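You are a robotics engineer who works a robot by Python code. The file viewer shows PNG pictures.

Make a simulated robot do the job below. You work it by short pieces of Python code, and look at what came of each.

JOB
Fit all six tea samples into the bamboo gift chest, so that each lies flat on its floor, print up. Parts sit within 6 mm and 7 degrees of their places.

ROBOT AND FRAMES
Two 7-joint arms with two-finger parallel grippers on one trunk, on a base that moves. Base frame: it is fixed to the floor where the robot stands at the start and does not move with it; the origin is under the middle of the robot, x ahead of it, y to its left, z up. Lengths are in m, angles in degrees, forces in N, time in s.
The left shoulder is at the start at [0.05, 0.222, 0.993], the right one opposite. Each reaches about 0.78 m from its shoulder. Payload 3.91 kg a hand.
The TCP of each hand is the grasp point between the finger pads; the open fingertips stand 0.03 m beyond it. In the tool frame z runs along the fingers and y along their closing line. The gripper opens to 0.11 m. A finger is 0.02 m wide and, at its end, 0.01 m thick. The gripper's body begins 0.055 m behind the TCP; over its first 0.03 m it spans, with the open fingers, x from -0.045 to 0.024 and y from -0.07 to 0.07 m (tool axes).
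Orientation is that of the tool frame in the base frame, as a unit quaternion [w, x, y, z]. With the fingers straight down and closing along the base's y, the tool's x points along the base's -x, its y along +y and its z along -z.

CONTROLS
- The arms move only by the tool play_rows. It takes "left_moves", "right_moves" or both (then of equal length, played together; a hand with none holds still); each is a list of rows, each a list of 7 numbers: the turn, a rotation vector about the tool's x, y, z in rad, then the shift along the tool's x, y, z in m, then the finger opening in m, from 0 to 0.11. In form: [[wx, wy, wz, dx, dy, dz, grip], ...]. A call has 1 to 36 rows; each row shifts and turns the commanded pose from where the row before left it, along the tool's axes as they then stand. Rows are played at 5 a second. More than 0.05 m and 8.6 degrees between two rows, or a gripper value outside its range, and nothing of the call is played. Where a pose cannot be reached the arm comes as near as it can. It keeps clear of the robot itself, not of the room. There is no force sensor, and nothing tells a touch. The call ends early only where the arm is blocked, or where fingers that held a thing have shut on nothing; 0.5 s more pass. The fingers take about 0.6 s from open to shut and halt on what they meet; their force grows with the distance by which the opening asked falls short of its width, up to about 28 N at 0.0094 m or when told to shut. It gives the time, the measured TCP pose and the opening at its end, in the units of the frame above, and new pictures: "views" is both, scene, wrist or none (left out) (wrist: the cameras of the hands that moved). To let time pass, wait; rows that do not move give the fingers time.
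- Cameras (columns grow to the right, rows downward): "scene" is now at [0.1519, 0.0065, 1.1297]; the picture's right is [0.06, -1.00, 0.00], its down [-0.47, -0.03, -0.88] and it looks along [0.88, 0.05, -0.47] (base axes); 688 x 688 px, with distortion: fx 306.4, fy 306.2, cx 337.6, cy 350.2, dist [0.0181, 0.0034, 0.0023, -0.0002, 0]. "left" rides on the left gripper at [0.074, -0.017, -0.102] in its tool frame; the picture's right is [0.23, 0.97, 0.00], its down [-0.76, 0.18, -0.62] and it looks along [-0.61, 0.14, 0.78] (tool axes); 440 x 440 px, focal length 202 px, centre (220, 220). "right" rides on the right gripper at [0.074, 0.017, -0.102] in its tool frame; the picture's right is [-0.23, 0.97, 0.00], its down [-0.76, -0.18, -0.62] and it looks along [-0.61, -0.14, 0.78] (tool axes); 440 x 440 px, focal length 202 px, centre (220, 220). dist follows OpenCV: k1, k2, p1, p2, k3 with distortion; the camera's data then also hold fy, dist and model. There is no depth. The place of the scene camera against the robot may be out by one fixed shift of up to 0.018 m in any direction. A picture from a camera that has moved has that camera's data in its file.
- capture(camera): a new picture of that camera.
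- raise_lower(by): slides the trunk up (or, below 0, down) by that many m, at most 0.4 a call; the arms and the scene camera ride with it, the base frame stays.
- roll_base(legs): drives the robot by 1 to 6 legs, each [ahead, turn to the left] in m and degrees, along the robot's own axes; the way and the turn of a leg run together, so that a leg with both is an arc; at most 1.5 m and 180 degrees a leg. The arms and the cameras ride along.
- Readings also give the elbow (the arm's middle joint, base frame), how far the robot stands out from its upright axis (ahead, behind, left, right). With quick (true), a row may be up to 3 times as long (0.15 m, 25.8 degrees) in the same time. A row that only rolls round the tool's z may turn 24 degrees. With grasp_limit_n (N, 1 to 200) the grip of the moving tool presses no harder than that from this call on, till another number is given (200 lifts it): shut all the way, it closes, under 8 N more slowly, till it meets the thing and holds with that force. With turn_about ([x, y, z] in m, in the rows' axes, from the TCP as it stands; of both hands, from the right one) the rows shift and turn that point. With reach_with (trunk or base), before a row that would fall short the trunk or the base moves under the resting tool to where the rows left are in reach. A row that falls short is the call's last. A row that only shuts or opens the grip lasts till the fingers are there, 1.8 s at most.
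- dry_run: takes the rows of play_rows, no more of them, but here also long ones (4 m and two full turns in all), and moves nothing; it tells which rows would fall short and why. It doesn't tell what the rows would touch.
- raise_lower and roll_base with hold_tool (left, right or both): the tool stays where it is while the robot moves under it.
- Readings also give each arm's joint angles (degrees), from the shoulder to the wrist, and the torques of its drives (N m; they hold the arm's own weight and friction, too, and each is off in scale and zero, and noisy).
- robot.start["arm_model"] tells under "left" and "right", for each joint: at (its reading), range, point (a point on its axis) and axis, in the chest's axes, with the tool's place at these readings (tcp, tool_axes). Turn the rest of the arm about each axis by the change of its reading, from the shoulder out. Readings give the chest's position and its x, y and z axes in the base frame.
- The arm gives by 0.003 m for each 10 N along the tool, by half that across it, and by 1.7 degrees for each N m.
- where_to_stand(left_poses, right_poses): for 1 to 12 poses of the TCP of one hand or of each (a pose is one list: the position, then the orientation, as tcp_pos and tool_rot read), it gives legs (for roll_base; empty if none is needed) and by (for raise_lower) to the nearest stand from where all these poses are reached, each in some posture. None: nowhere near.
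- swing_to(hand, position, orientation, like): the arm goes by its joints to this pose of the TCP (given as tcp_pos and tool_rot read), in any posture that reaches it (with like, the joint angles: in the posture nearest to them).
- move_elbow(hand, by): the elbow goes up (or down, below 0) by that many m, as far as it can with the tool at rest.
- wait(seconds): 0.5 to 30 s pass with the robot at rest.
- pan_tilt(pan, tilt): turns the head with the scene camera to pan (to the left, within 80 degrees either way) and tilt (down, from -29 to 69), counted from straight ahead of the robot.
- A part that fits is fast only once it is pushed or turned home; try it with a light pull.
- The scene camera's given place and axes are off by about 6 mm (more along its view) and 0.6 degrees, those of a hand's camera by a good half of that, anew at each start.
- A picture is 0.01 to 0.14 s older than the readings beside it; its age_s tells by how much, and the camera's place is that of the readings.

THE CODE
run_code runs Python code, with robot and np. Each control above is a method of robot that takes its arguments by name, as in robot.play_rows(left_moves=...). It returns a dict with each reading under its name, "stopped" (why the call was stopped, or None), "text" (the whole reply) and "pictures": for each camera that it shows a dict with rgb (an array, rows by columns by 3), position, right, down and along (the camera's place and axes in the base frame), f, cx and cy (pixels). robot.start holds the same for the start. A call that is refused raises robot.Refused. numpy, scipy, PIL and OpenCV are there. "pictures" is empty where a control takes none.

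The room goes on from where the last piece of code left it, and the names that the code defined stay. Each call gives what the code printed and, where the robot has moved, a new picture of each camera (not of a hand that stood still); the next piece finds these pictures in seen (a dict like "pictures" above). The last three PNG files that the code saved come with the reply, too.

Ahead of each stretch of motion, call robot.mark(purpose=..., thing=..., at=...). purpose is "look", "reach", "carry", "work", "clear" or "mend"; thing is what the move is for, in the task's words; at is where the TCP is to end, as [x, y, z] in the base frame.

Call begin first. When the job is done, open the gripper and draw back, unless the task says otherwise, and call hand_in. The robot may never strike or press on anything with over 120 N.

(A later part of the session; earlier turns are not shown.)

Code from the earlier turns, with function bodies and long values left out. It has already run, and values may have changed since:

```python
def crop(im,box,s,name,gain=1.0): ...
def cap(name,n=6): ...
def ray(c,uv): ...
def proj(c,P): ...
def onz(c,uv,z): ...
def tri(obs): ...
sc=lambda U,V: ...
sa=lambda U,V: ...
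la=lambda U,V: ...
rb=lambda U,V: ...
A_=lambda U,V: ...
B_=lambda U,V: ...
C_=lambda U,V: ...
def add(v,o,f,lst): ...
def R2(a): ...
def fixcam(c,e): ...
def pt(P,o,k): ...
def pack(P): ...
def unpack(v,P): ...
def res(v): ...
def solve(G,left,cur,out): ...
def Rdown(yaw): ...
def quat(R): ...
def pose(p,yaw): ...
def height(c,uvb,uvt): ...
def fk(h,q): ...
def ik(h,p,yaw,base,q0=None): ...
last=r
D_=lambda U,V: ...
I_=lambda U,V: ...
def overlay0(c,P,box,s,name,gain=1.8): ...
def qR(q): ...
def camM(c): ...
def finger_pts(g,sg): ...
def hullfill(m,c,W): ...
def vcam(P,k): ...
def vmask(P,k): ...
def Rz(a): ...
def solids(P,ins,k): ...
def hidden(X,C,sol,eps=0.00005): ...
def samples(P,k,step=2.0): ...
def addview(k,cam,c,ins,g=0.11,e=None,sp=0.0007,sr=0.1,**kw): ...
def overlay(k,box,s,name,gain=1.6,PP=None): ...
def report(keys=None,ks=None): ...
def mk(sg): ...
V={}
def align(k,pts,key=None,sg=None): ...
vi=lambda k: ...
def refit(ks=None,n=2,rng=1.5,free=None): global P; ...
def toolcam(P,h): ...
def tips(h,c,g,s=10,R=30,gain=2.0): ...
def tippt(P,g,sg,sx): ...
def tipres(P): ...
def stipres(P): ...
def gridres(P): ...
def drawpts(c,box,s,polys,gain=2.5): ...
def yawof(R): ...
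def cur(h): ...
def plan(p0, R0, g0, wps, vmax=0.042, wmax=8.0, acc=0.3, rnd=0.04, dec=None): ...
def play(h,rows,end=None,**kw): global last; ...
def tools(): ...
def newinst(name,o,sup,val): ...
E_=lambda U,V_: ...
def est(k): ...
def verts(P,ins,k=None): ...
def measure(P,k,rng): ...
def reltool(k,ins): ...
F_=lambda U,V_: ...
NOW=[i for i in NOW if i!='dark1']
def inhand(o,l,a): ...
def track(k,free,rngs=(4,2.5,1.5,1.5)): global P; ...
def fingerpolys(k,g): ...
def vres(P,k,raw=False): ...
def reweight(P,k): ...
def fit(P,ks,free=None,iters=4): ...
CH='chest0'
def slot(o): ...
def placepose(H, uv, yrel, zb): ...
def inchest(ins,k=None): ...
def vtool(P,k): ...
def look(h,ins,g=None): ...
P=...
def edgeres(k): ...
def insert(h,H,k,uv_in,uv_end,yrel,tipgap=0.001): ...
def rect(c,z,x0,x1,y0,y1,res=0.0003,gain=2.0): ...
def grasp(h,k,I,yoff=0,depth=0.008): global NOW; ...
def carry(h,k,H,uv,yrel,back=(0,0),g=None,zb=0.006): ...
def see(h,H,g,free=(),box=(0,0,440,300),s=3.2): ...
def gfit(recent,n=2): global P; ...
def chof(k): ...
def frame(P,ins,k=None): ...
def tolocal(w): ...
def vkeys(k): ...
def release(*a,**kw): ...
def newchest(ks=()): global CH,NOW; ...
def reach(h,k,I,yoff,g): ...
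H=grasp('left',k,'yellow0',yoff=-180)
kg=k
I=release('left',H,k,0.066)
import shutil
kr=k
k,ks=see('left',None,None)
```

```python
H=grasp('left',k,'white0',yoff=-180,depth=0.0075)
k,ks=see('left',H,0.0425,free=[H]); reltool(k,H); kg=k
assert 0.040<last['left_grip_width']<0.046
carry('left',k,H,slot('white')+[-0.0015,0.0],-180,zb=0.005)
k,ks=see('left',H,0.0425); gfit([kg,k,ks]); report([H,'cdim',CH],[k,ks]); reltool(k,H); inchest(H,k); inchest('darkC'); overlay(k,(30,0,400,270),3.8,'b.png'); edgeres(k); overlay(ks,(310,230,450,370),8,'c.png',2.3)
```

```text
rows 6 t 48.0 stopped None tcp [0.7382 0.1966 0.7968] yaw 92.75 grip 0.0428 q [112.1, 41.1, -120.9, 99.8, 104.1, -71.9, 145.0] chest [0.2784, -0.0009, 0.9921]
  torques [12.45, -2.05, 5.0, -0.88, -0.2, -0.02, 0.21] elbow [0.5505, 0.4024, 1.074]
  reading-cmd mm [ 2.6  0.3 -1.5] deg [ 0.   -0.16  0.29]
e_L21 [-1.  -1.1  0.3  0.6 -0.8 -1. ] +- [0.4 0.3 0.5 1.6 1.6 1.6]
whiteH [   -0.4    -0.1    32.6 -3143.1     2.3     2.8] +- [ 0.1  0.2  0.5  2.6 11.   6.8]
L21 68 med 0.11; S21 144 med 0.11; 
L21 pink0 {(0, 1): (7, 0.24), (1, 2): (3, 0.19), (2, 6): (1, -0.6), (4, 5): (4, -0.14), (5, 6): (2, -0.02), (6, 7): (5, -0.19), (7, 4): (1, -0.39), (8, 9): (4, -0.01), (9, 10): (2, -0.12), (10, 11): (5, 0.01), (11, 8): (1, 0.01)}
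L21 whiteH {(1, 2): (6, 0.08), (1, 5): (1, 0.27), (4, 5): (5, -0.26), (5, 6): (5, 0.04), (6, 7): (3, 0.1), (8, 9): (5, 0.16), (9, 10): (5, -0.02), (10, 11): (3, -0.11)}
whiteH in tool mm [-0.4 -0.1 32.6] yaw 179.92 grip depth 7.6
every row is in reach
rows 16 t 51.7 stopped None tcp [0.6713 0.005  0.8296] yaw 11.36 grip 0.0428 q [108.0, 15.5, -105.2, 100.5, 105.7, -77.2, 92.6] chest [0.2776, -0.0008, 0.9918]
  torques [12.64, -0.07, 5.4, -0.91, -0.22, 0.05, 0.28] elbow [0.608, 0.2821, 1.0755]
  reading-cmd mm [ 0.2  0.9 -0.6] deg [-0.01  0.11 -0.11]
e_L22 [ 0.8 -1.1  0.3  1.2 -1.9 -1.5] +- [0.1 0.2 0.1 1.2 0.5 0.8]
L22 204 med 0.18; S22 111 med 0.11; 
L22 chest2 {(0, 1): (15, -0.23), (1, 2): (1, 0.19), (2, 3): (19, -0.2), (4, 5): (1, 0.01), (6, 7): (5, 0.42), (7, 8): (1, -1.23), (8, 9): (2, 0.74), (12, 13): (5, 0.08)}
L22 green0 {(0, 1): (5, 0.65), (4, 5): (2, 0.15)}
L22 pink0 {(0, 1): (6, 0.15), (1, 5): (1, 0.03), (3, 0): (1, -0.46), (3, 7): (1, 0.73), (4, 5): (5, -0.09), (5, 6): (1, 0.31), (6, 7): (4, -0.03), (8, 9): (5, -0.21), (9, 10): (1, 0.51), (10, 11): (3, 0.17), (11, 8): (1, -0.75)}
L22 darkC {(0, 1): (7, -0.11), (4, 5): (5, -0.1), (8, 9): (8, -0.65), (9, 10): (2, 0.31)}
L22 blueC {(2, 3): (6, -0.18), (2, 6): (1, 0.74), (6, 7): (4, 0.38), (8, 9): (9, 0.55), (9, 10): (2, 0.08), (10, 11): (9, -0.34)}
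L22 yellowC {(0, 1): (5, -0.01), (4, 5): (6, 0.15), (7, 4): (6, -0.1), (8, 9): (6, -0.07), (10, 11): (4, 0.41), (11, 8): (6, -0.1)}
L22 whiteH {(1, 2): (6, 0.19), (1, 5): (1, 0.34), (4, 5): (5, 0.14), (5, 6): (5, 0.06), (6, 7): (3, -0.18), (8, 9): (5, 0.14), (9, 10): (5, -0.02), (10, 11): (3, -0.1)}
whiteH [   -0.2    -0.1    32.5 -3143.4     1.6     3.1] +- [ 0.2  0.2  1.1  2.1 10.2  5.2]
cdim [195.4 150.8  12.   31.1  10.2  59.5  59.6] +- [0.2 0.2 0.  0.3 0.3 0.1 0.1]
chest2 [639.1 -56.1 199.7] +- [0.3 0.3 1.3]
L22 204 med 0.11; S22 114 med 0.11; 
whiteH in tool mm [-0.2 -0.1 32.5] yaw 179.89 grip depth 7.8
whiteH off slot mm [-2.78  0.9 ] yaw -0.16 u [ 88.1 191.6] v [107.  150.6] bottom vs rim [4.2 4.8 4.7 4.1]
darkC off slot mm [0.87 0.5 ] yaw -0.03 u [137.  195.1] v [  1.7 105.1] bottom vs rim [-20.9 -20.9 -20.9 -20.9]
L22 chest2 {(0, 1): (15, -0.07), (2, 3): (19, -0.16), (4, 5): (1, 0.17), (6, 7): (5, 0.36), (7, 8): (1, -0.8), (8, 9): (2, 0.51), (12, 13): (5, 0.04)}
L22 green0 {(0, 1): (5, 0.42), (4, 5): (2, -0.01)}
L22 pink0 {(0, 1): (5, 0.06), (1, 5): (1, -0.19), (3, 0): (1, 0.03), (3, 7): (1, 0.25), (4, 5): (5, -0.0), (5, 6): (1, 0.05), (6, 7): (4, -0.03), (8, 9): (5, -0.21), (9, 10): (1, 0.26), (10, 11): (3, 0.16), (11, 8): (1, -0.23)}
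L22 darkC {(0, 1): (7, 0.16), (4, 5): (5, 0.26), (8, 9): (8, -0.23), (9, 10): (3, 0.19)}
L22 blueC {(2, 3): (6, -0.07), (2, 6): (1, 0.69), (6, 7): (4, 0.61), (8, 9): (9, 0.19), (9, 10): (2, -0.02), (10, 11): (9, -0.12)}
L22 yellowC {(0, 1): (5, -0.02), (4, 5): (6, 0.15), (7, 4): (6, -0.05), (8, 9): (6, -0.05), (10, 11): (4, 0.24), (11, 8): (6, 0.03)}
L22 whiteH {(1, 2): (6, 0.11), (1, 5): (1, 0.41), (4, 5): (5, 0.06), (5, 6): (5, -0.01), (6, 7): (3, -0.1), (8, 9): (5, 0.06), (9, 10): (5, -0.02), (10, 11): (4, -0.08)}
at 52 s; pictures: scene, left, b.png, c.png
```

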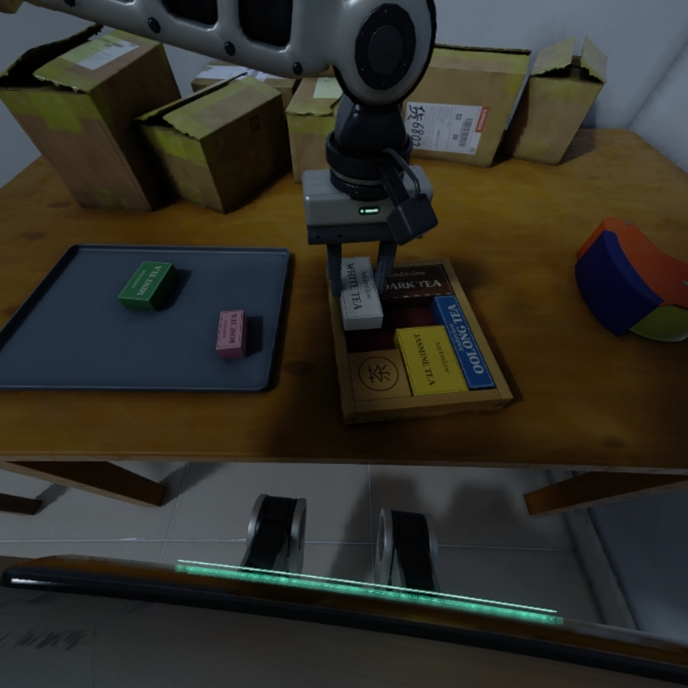

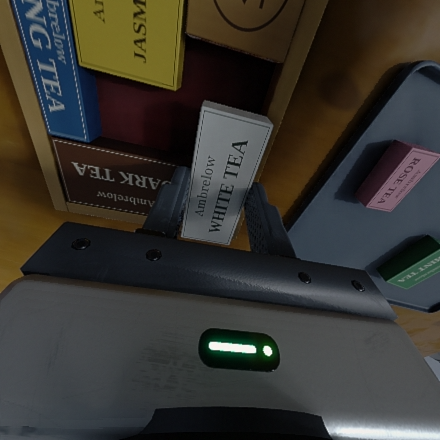

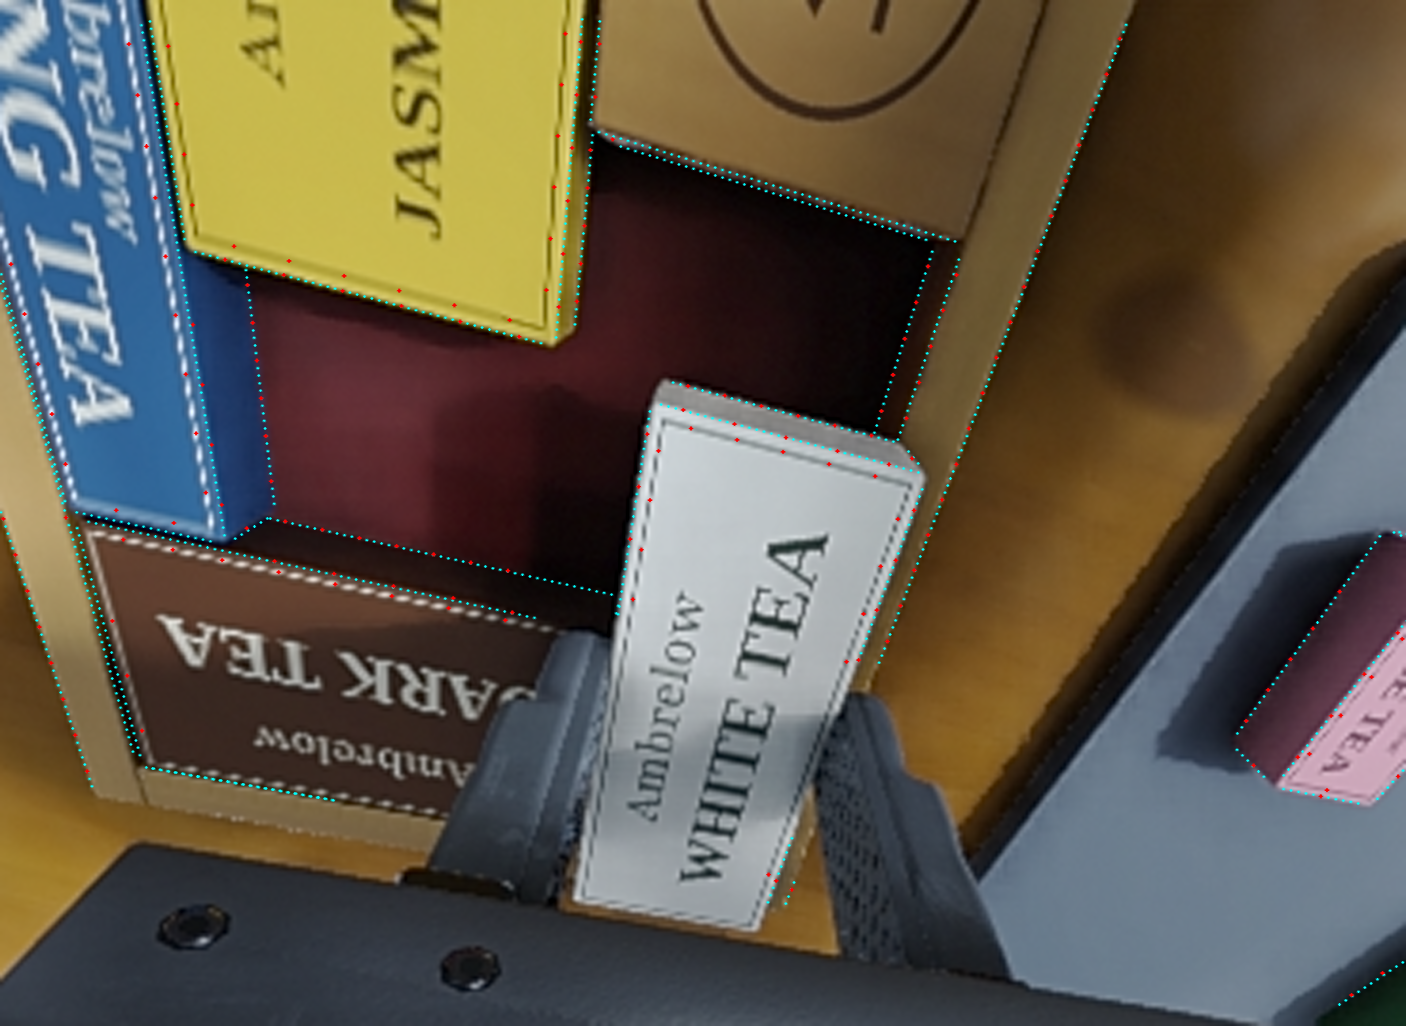

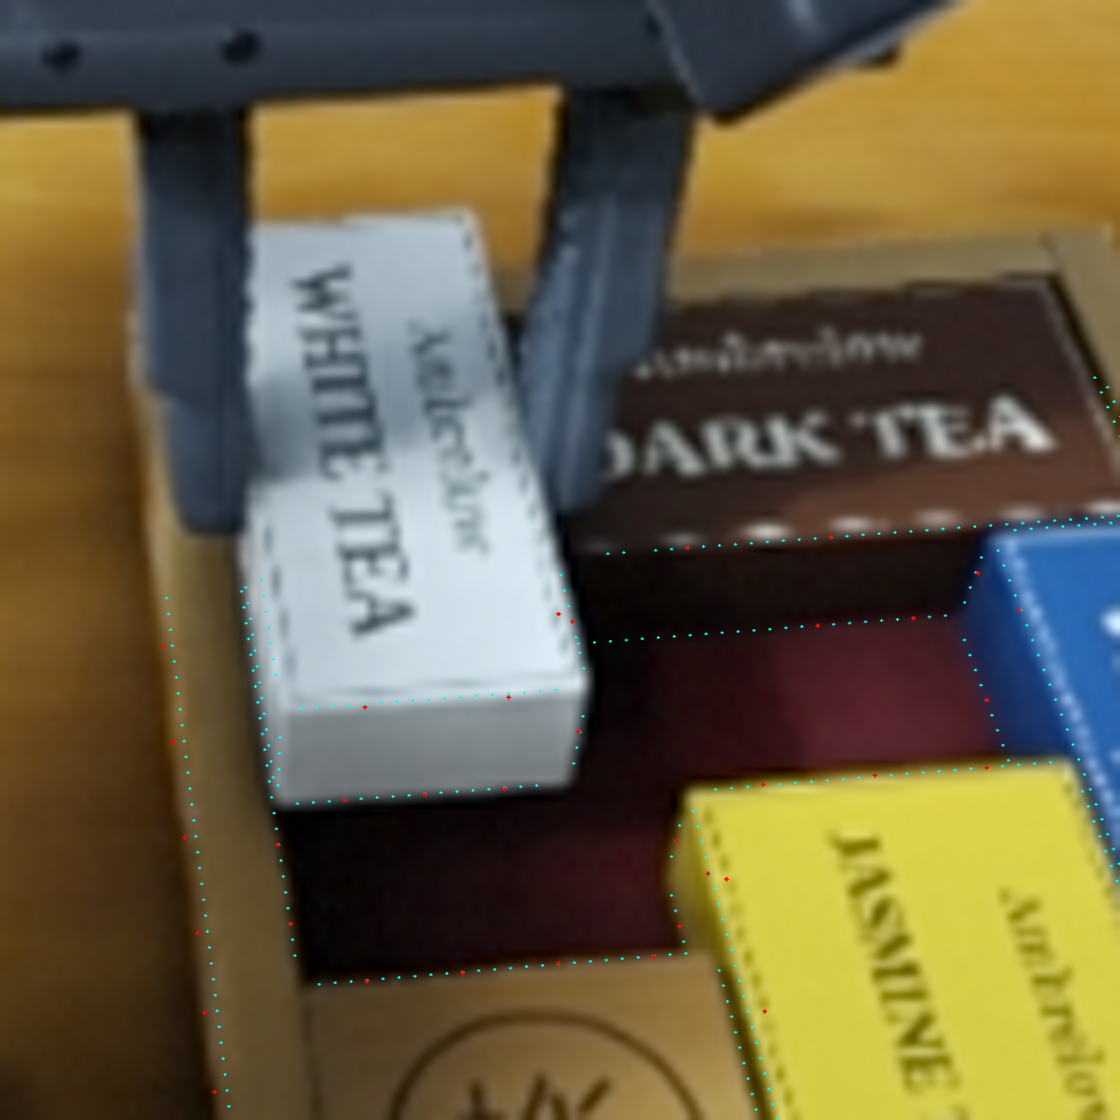

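```python
insert('left',H,k,slot('white')+[-0.0015,-0.0002],slot('white')+[0.0008,0.0005],-180,tipgap=0.0009)
k,ks=see('left',H,0.0425,box=(30,0,400,270),s=3.8); inchest(H,k)
```

```text
rows 5 t 53.0 stopped None tcp [0.674  0.0038 0.8128] yaw 11.36 grip 0.0428 q [106.8, 14.9, -107.2, 99.9, 104.4, -75.1, 92.3] chest [0.2789, -0.0003, 0.9941]
  torques [12.47, 0.23, 5.44, -1.29, -0.18, -0.04, 0.2] elbow [0.6103, 0.2757, 1.0722]
  reading-cmd mm [ 0.6 -1.1  0. ] deg [-0.04 -0.04 -0.18]
e_L23 [ 0.2 -0.  -1.6  1.2  1.6  0.4] +- [0.1 0.2 0.1 1.1 0.5 0.7]
L23 219 med 0.14; S23 116 med 0.11; 
L23 chest2 {(0, 1): (9, 0.02), (2, 3): (18, -0.18), (4, 5): (1, -0.13), (6, 7): (6, 0.53), (7, 8): (5, 1.59), (8, 9): (1, 0.9), (12, 13): (6, 0.22), (13, 14): (9, 0.58)}
L23 green0 {(0, 1): (4, 0.62), (4, 5): (1, 0.13)}
L23 pink0 {(0, 1): (7, 0.09), (0, 4): (1, 0.1), (1, 5): (1, -0.21), (3, 0): (1, 0.05), (4, 5): (5, 0.05), (5, 6): (1, 0.05), (6, 7): (2, -0.13), (8, 9): (5, -0.15), (9, 10): (1, 0.25), (10, 11): (2, 0.27)}
L23 darkC {(0, 1): (7, 0.07), (4, 5): (6, 0.55), (8, 9): (9, -0.29), (9, 10): (5, 0.18)}
L23 blueC {(2, 3): (7, -0.12), (2, 6): (1, 0.72), (6, 7): (10, 0.58), (8, 9): (5, 0.18), (9, 10): (3, 0.09), (10, 11): (10, -0.08)}
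L23 yellowC {(0, 1): (5, -0.01), (4, 5): (5, 0.14), (6, 7): (3, -0.5), (7, 4): (7, -0.03), (8, 9): (5, -0.0), (10, 11): (3, 0.4), (11, 8): (7, 0.07)}
L23 whiteH {(1, 2): (6, 0.01), (1, 5): (1, 0.42), (4, 5): (5, 0.06), (5, 6): (5, 0.06), (6, 7): (4, -0.1), (8, 9): (5, 0.06), (9, 10): (5, 0.02), (10, 11): (4, -0.11)}
whiteH off slot mm [0.76 0.1 ] yaw -0.14 u [ 91.7 195.1] v [106.2 149.8] bottom vs rim [-11.7 -11.2 -11.3 -11.8]
at 53 s; pictures: scene, left, b.png, c.png
```

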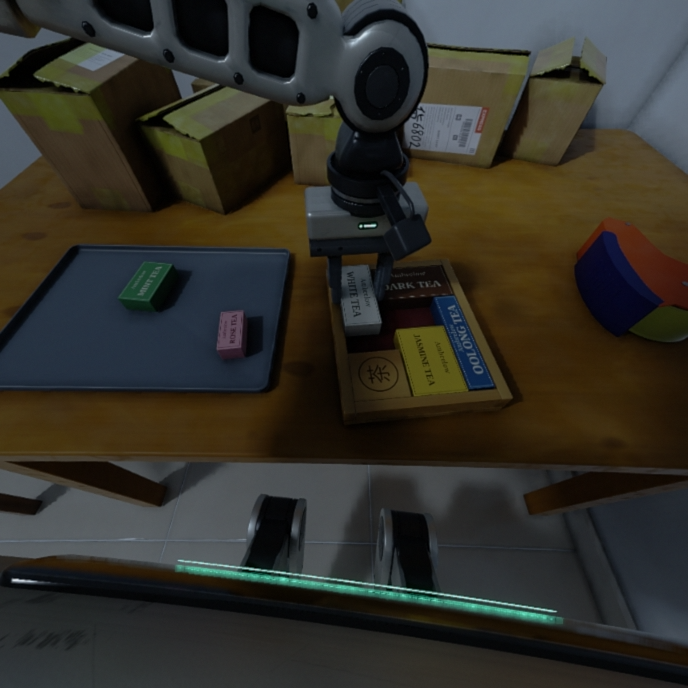

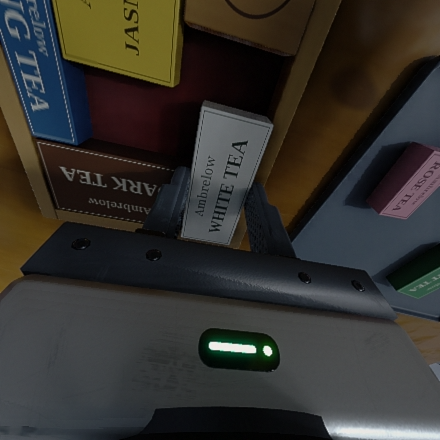

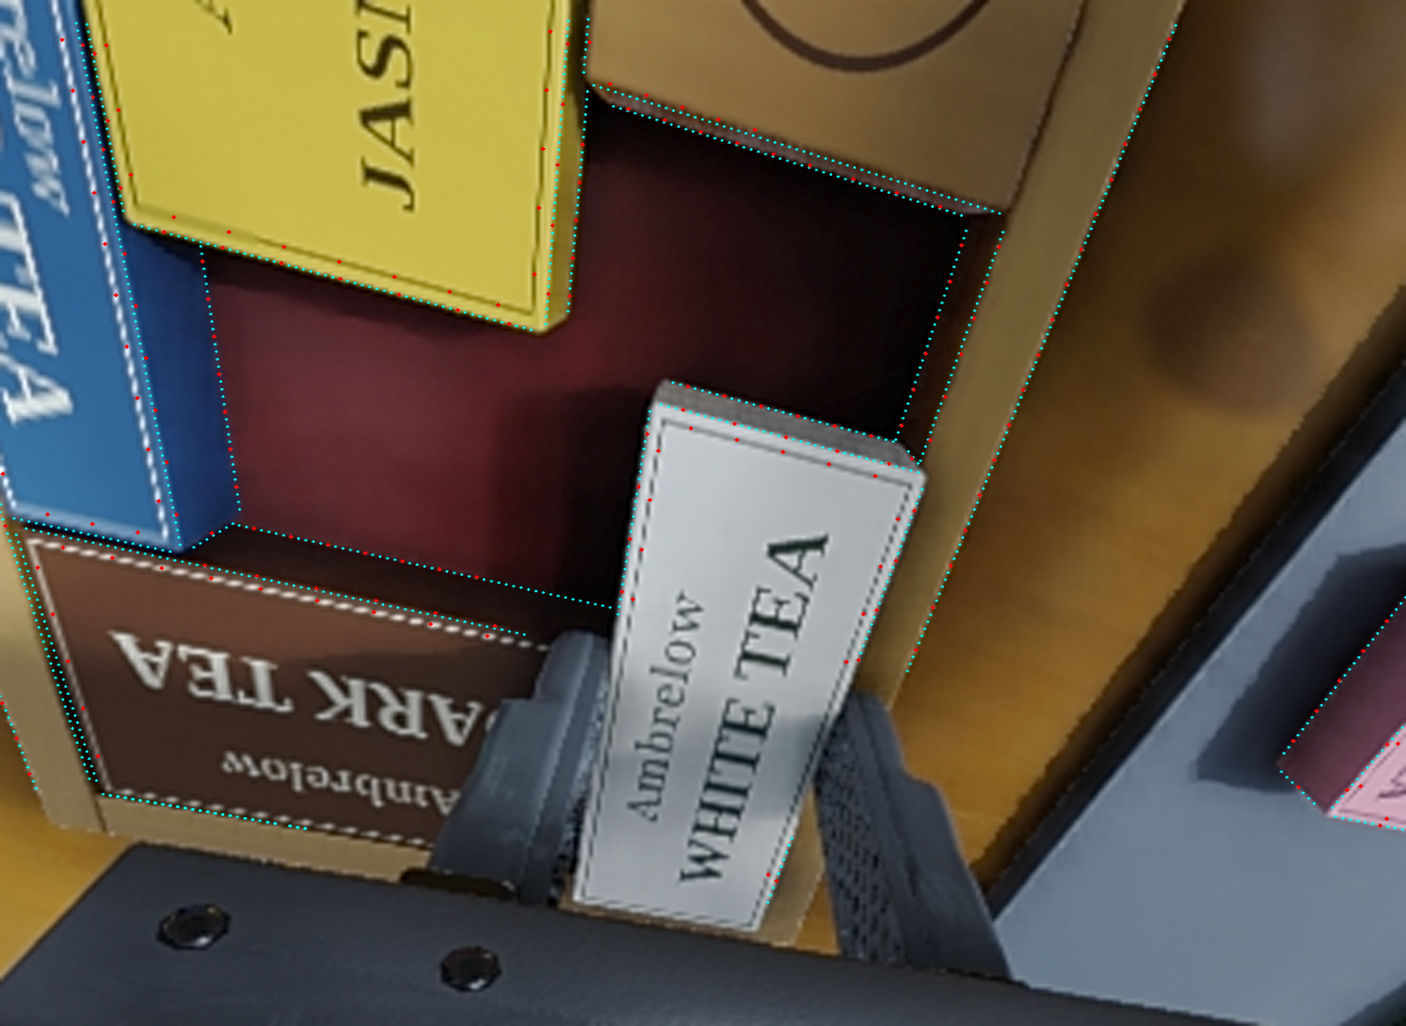

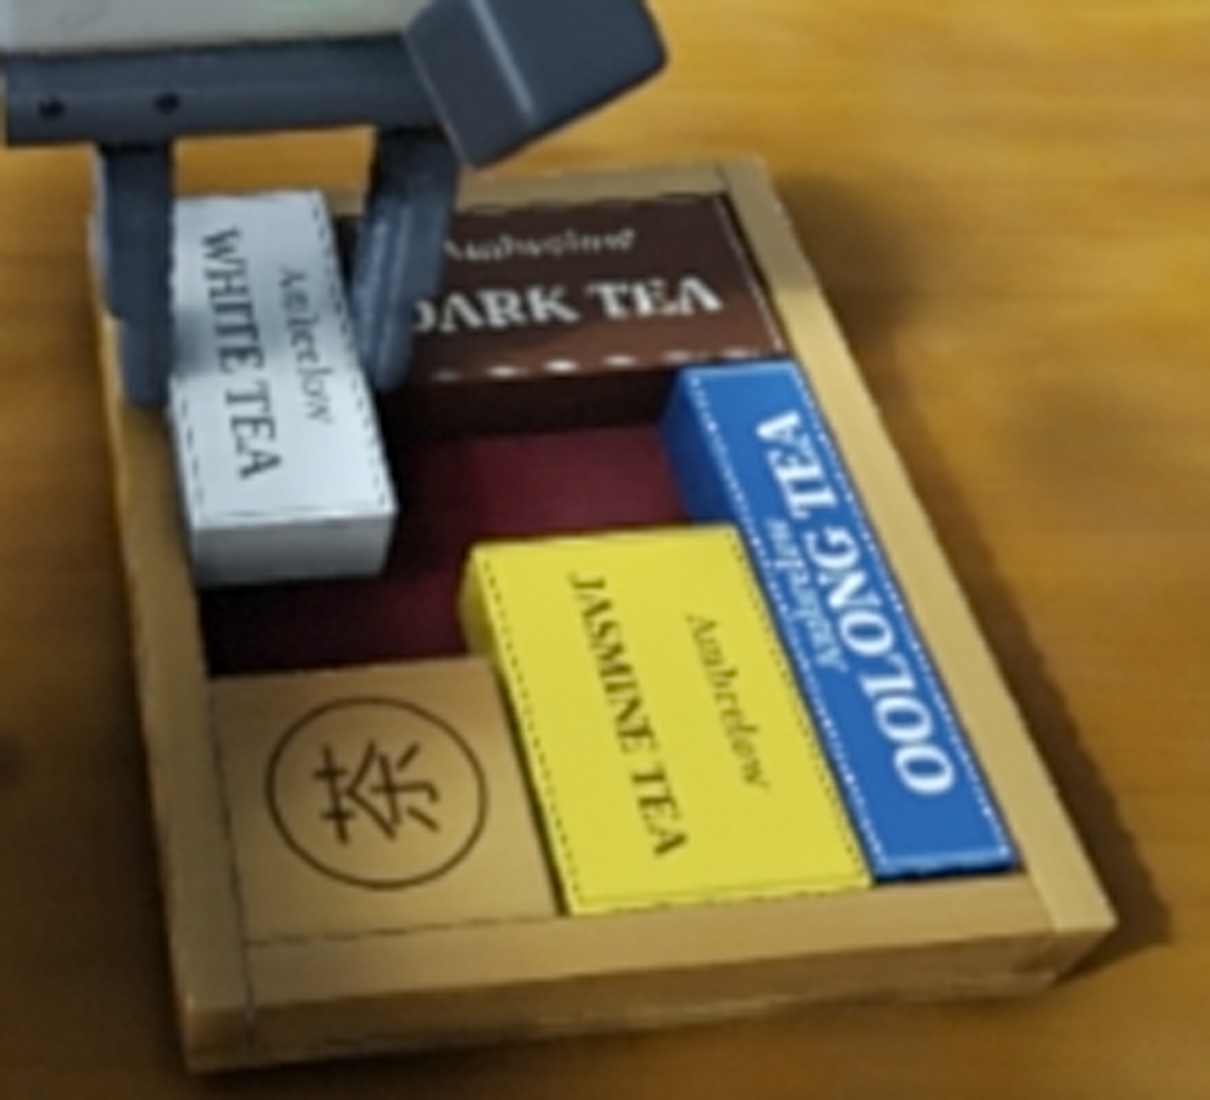

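```python
I=release('left',H,k,0.051)
newchest()
k,ks=see('left',None,None,free=[I],box=(30,0,400,270),s=3.8); inchest(I)
shutil.copy('b.png','a.png')
assert len(V[k]['M'][I][0])>8 and np.median(np.abs(vres(P,k,True)))<0.3
reach('left',k,'pink0',0,0.044); kr=k
k,ks=see('left',None,None); gfit([kr,k,ks]); reltool(k,'pink0')
for i in NOW:
    if i[-1]=='C': inchest(i)
report([CH,'cdim','grid','d_pink','i_pink'],[k,ks]); overlay(k,(0,0,440,300),3.2,'b.png')
```

```text
rows 1 t 53.6 stopped None tcp [0.6742 0.0038 0.8128] yaw 11.36 grip 0.0509 q [106.8, 15.0, -107.2, 99.8, 104.4, -75.1, 92.3] chest [0.2789, -0.0003, 0.9941]
  torques [12.33, -0.06, 5.28, -1.13, -0.19, -0.02, 0.23] elbow [0.6103, 0.2757, 1.0722]
e_L24 [ 0.2 -0.1 -1.5  1.1  1.5  0.5] +- [0.1 0.2 0.1 1.1 0.5 0.7]
whiteC [   45.9    52.7 -3145.4] +- [0.1 0.1 3.1]
L24 221 med 0.14; S24 115 med 0.12; 
L24 chest3 {(0, 1): (9, 0.02), (2, 3): (19, -0.17), (4, 5): (1, -0.09), (6, 7): (7, 0.4), (7, 8): (7, 1.48), (8, 9): (1, 0.85), (12, 13): (5, 0.19), (13, 14): (9, 0.52)}
L24 green0 {(0, 1): (4, 0.69), (4, 5): (1, 0.14)}
L24 pink0 {(0, 1): (7, 0.07), (0, 4): (1, 0.08), (1, 5): (1, -0.16), (3, 0): (1, -0.07), (4, 5): (5, 0.05), (5, 6): (1, 0.13), (6, 7): (2, -0.13), (8, 9): (5, -0.15), (9, 10): (1, 0.33), (10, 11): (2, 0.32)}
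L24 darkC {(0, 1): (9, 0.13), (4, 5): (6, 0.46), (8, 9): (9, -0.3), (9, 10): (5, 0.18), (11, 8): (1, 0.27)}
L24 blueC {(2, 3): (7, 0.0), (2, 6): (1, 0.73), (6, 7): (8, 0.78), (8, 9): (5, 0.12), (9, 10): (3, 0.1), (10, 11): (10, -0.04)}
L24 yellowC {(0, 1): (6, 0.03), (4, 5): (5, 0.06), (6, 7): (1, -0.49), (7, 4): (7, -0.03), (8, 9): (5, -0.0), (10, 11): (3, 0.22), (11, 8): (7, 0.09)}
L24 whiteC {(1, 2): (5, 0.05), (5, 6): (4, 0.06), (6, 7): (4, -0.02), (7, 4): (3, 1.02), (8, 9): (6, -0.02), (9, 10): (4, -0.04), (10, 11): (5, -0.03), (11, 8): (3, 1.92)}
whiteC off slot mm [0.87 0.16] yaw -0.22 u [ 91.8 195.3] v [106.2 149.9] bottom vs rim [-20.9 -20.9 -20.9 -20.9]
every row is in reach
rows 8 t 55.7 stopped None tcp [0.6144 0.1562 0.8292] yaw 12.4 grip 0.0448 q [113.9, 47.2, -110.8, 128.1, 100.9, -78.2, 89.6] chest [0.2787, -0.0004, 0.9941]
  torques [9.41, -2.21, 4.68, -0.96, -0.16, -0.05, 0.24] elbow [0.5319, 0.4253, 1.0733]
  reading-cmd mm [2.1 1.4 1.2] deg [ 0.14 -0.22 -0.1 ]
e_L25 [-0.6  1.2 -1.5 -0.3 -1.3 -1.4] +- [0.3 0.2 0.2 1.3 1.3 0.9]
L25 66 med 0.11; S25 125 med 0.13; 
L25 chest3 {(1, 2): (2, 0.11), (2, 3): (21, 0.05), (5, 6): (1, 0.32), (6, 7): (6, 0.02)}
L25 green0 {(3, 0): (1, 0.18), (3, 7): (1, 0.4)}
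L25 pink0 {(3, 0): (3, -0.05), (3, 7): (1, 0.02), (5, 6): (1, -0.02), (6, 7): (4, 0.01), (7, 4): (2, -0.12), (8, 9): (4, 0.04), (9, 10): (1, 0.09), (10, 11): (4, -0.16), (11, 8): (2, 0.13)}
L25 whiteC {(1, 2): (1, -0.05), (5, 6): (1, 0.2), (7, 4): (1, -0.41), (8, 9): (7, 0.06), (9, 10): (1, -0.0), (10, 11): (1, -0.41)}
pink0 in tool mm [ 0.4 -0.2 63.6] yaw 0.01 grip depth -23.2
darkC off slot mm [1.04 0.44] yaw 0.08 u [137.1 195.4] v [  1.5 105.1] bottom vs rim [-20.9 -20.9 -20.9 -20.9]
blueC off slot mm [ 1.33 -0.34] yaw -0.03 u [  2.4 135.7] v [ 0.7 29.3] bottom vs rim [-20.9 -20.9 -20.9 -20.9]
yellowC off slot mm [-1.06 -0.74] yaw 0.04 u [-0.  88.4] v [30.4 88.9] bottom vs rim [-20.9 -20.9 -20.9 -20.9]
whiteC off slot mm [1.2  0.11] yaw -0.25 u [ 92.2 195.7] v [106.1 149.9] bottom vs rim [-20.9 -20.9 -20.9 -20.9]
chest3 [638.9 -55.9 201.2] +- [0.3 0.3 1.4]
cdim [195.5 150.7  11.9  31.1  10.2  59.5  59.6] +- [0.2 0.1 0.  0.3 0.3 0.1 0.1]
grid [15.   1.6] +- [0.  0.2]
d_pink [58.3 28.2] +- [0.1 0.1]
i_pink [2.2 2. ] +- [0.1 0.1]
L25 65 med 0.08; S25 125 med 0.12;
at 56 s; pictures: scene, left, a.png, c.png, b.png
```

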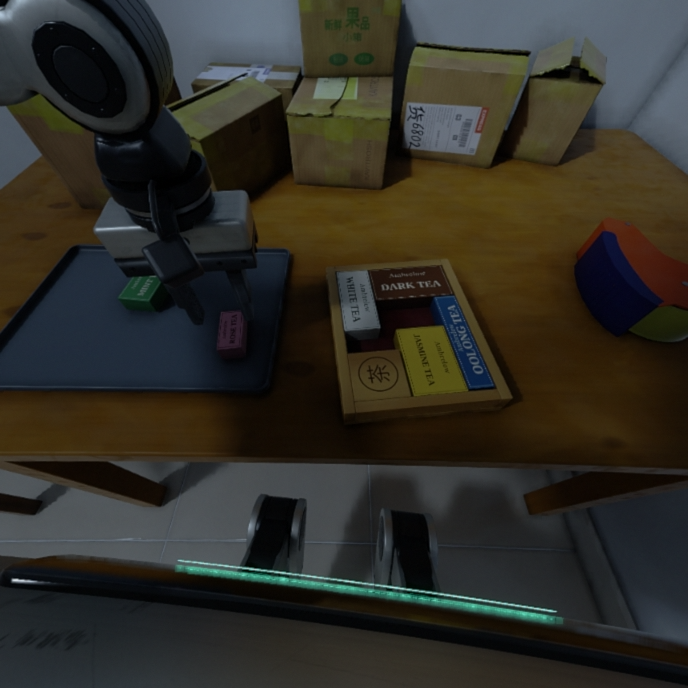

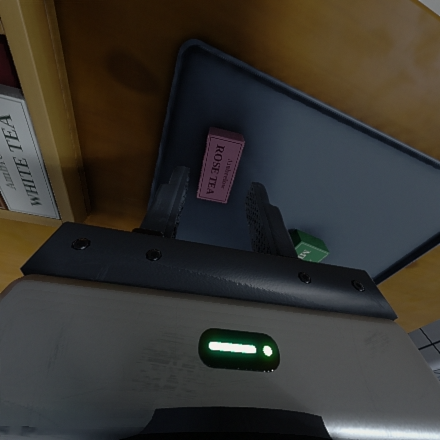

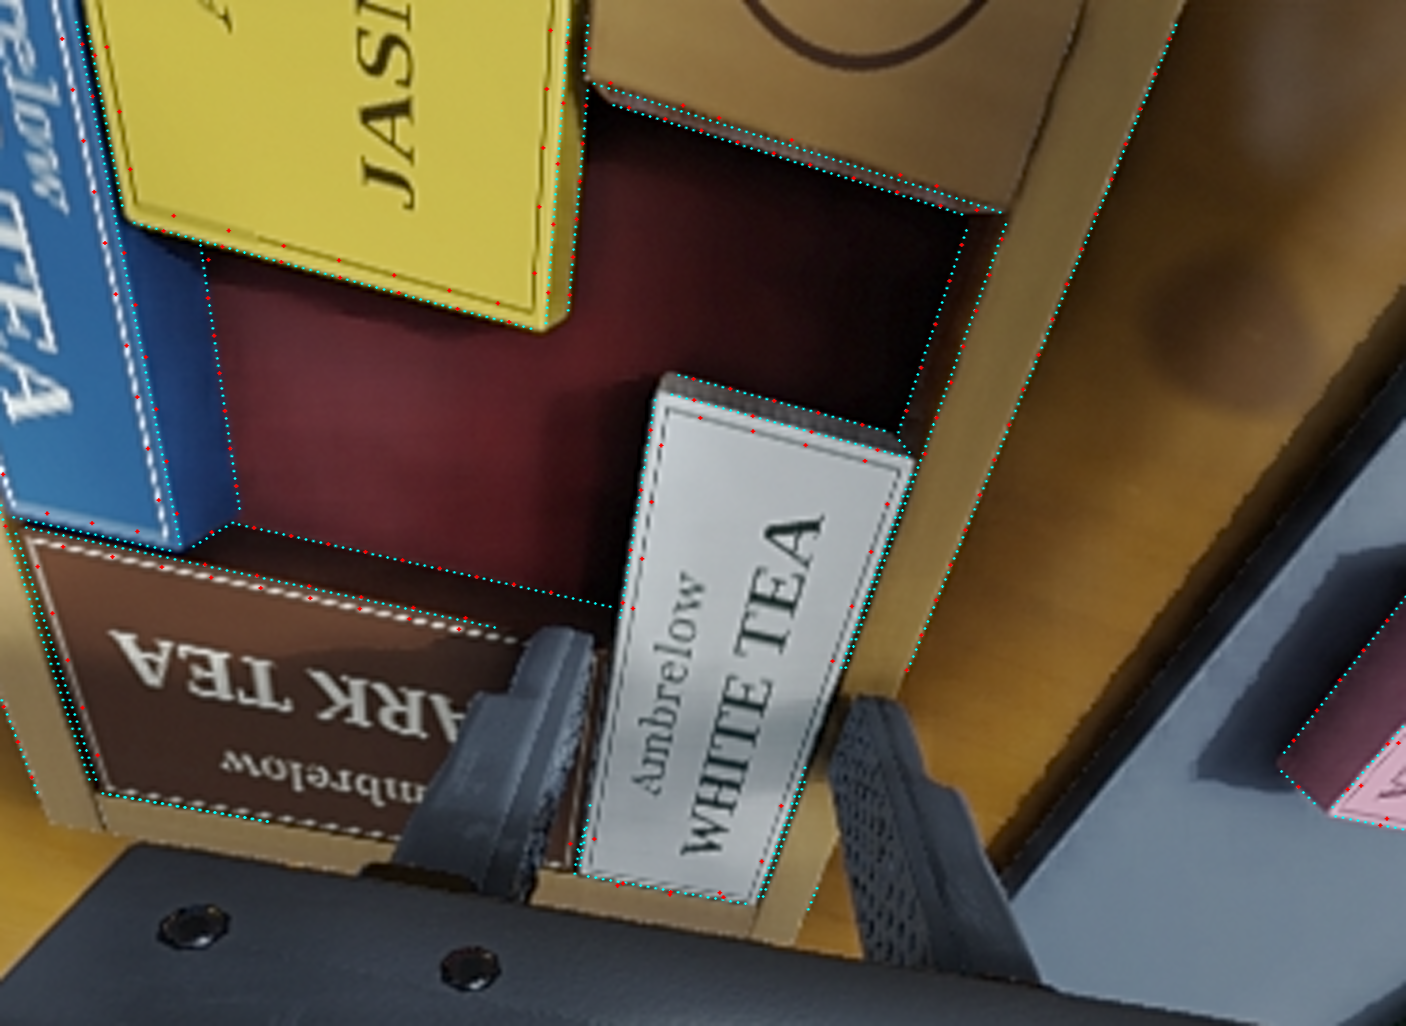

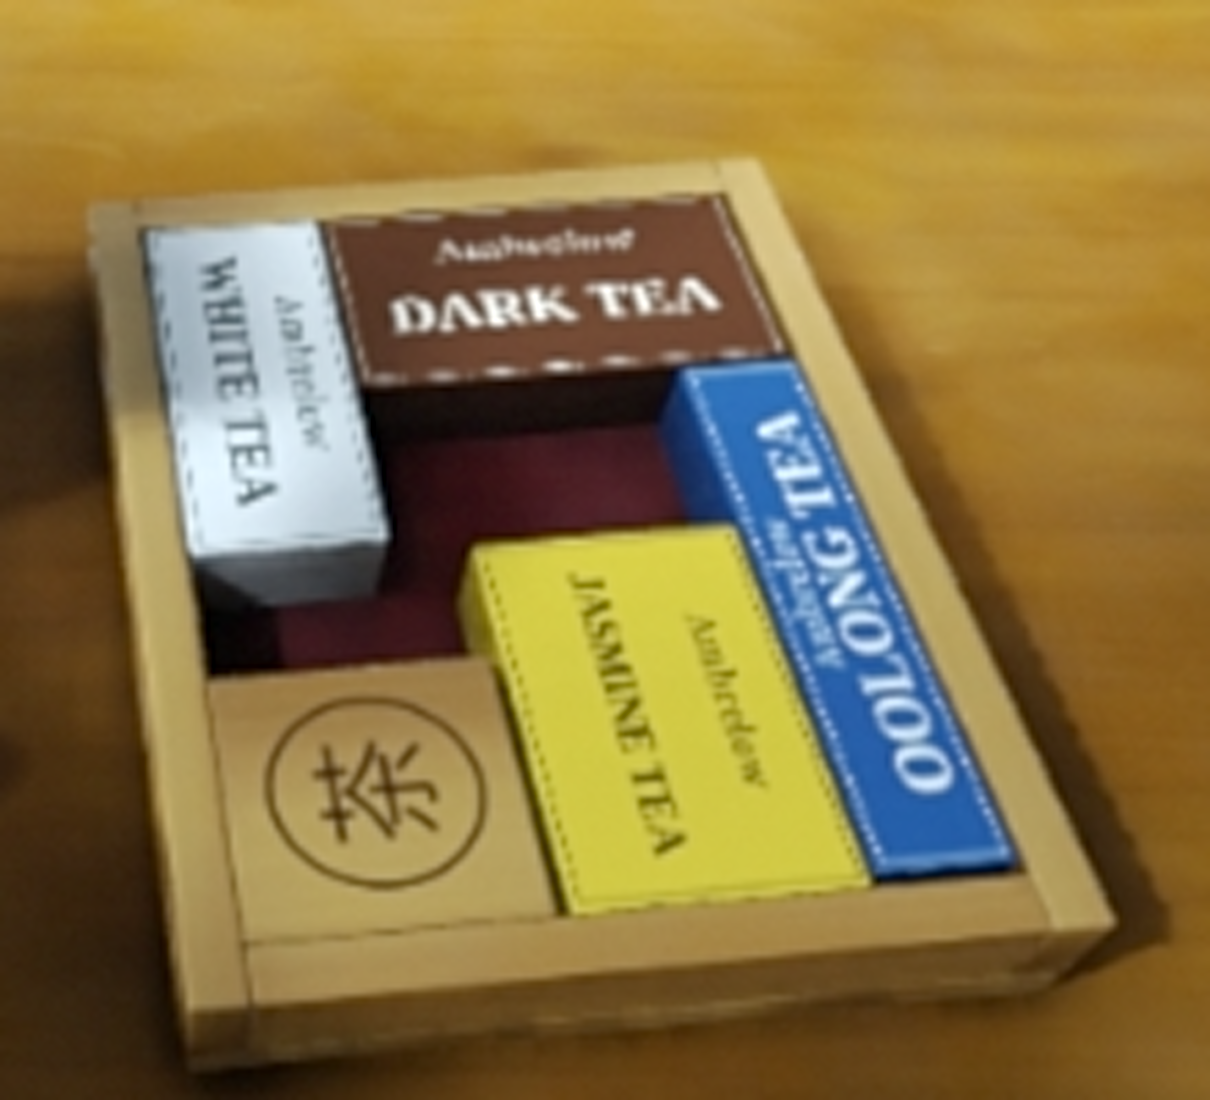

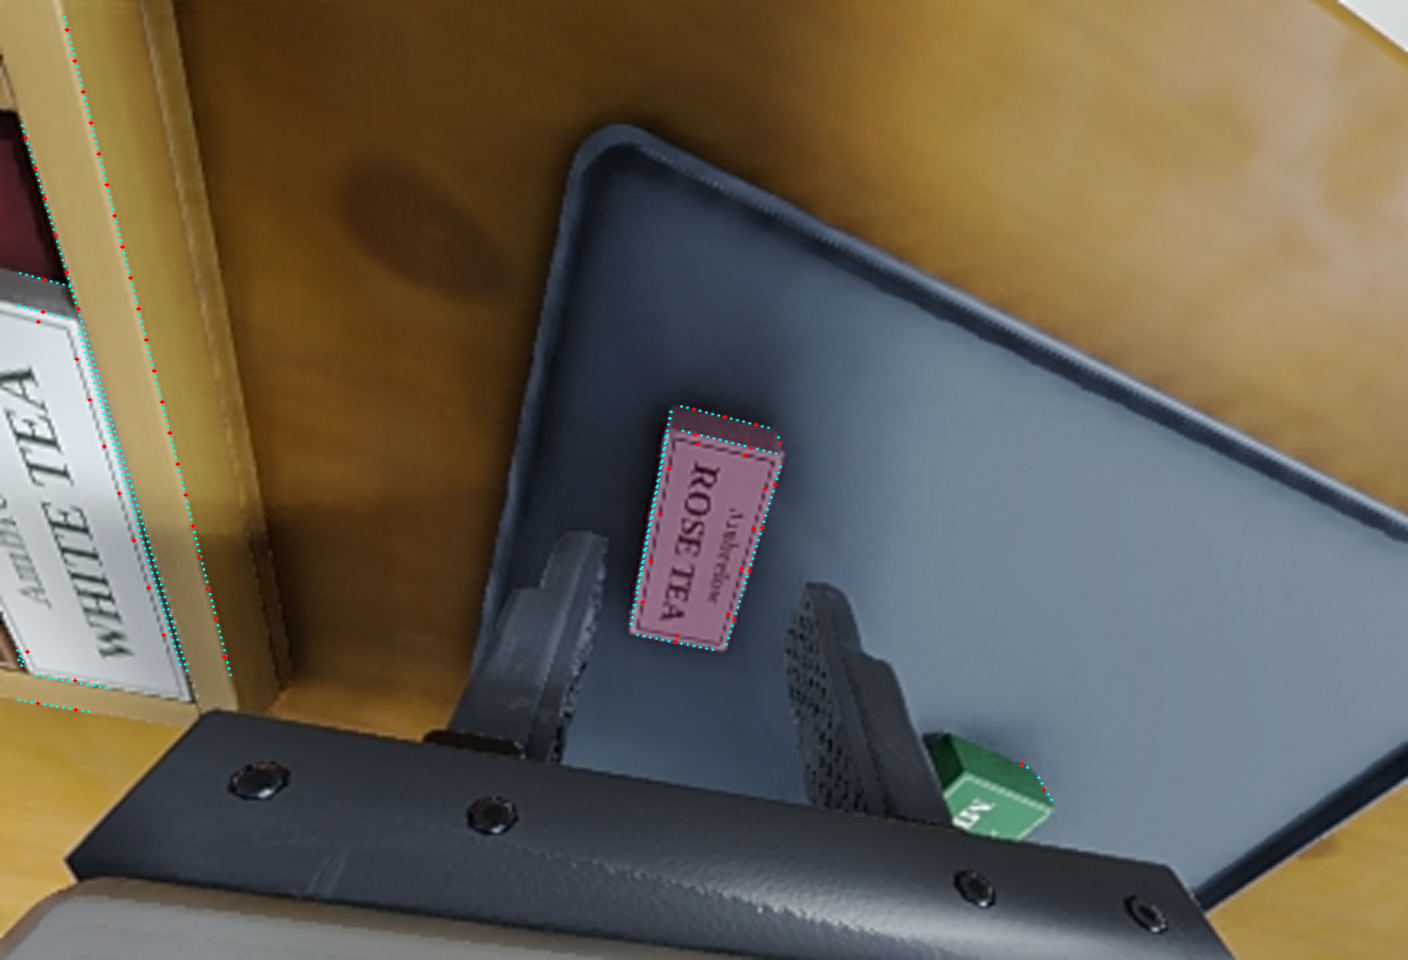

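```python
H=grasp('left',k,'pink0',yoff=0,depth=0.0075)
k,ks=see('left',H,0.0275,free=[H]); reltool(k,H); kg=k
assert 0.025<last['left_grip_width']<0.031
carry('left',k,H,slot('pink')+[0.0005,-0.0005],-90,zb=0.005)
k,ks=see('left',H,0.0275); gfit([kg,k,ks]); report([H,'cdim',CH],[k,ks]); reltool(k,H); inchest(H,k); inchest('whiteC'); inchest('yellowC'); overlay(k,(30,30,400,290),3.8,'b.png')
```

```text
rows 6 t 57.8 stopped None tcp [0.6142 0.1529 0.7966] yaw 12.29 grip 0.028 q [109.5, 46.3, -113.0, 127.7, 95.9, -75.3, 90.6] chest [0.2789, -0.0003, 0.994]
  torques [9.6, -1.69, 4.56, -0.3, -0.21, -0.02, 0.24] elbow [0.5398, 0.4227, 1.0601]
  reading-cmd mm [ 1.8 -1.8 -1.8] deg [ 0.09  0.24 -0.18]
e_L26 [ 0.4 -0.4  0.4  0.9  1.2 -0.3] +- [0.5 0.4 0.6 1.5 1.5 1.5]
pinkH [ 0.8  0.  31.6 -0.3 -0.3 -7. ] +- [ 0.4  0.2  0.7  4.8 11.4  8.3]
L26 30 med 0.09; S26 116 med 0.14; 
L26 chest3 {(2, 3): (10, 0.07)}
L26 green0 {(3, 0): (1, -0.49)}
L26 whiteC {(7, 4): (1, -0.1), (8, 9): (4, -0.12), (11, 8): (1, 0.4)}
L26 pinkH {(3, 0): (3, -0.03), (3, 7): (1, 0.18), (5, 6): (1, -0.02), (6, 7): (1, -0.02), (7, 4): (2, 0.02), (8, 9): (1, 0.03), (9, 10): (1, 0.08), (10, 11): (1, 0.08), (11, 8): (2, 0.02)}
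pinkH in tool mm [ 0.8  0.  31.6] yaw -0.02 grip depth 8.8
every row is in reach
rows 17 t 61.7 stopped None tcp [ 0.6074 -0.0161  0.8288] yaw -78.39 grip 0.0277 q [104.6, 13.5, -98.7, 110.8, 101.2, -79.8, 17.2] chest [0.2776, -0.0008, 0.9929]
  torques [11.33, -0.09, 5.14, -1.14, -0.18, -0.05, 0.25] elbow [0.6127, 0.2692, 1.0614]
  reading-cmd mm [-1.2  1.4 -0.4] deg [-0.47 -0.21  0.06]
e_L27 [-1.4  0.8 -1.3 -0.8 -0.5 -1.2] +- [0.3 0.3 0.1 1.5 1.3 1. ]
L27 97 med 0.14; S27 65 med 0.14; 
L27 chest3 {(1, 2): (11, 0.06), (2, 3): (28, -0.09), (3, 0): (13, 0.0), (6, 7): (4, 0.52)}
L27 darkC {(6, 7): (3, 0.06), (11, 8): (3, 0.26)}
L27 yellowC {(5, 6): (1, -0.66), (7, 4): (1, 0.46), (8, 9): (1, -0.18), (9, 10): (1, -0.26), (11, 8): (1, -0.14)}
L27 whiteC {(5, 6): (1, -0.58), (7, 4): (3, -0.66), (8, 9): (8, 0.16), (9, 10): (1, -0.38), (10, 11): (1, -0.32), (11, 8): (3, -0.16)}
L27 pinkH {(3, 0): (3, 0.09), (3, 7): (1, 0.36), (5, 6): (1, -0.18), (6, 7): (1, -0.42), (7, 4): (2, 0.38), (8, 9): (1, 0.08), (9, 10): (1, 0.12), (10, 11): (1, -0.02), (11, 8): (2, 0.08)}
pinkH [ 0.7 -0.  31.7 -0.2 -0.4 -7.7] +- [ 0.3  0.2  1.1  4.7 11.1  6.8]
cdim [195.5 150.7  11.9  31.1  10.2  59.4  59.6] +- [0.2 0.1 0.  0.3 0.3 0.1 0.1]
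chest3 [639.1 -55.9 200.5] +- [0.3 0.2 1.2]
L27 96 med 0.09; S27 67 med 0.12; 
pinkH in tool mm [ 0.7 -0.  31.7] yaw -0.01 grip depth 8.8
pinkH off slot mm [-0.64  0.17] yaw 0.13 u [60.5 88.8] v [ 91.2 149.5] bottom vs rim [5.  6.  6.1 5.1]
whiteC off slot mm [1.1  0.13] yaw -0.21 u [ 92.1 195.6] v [106.1 149.9] bottom vs rim [-21. -21. -21. -21.]
yellowC off slot mm [-1.02 -0.75] yaw 0.05 u [ 0.  88.4] v [30.4 88.8] bottom vs rim [-21. -21. -21. -21.]
at 62 s; pictures: scene, left, c.png, b.png
```

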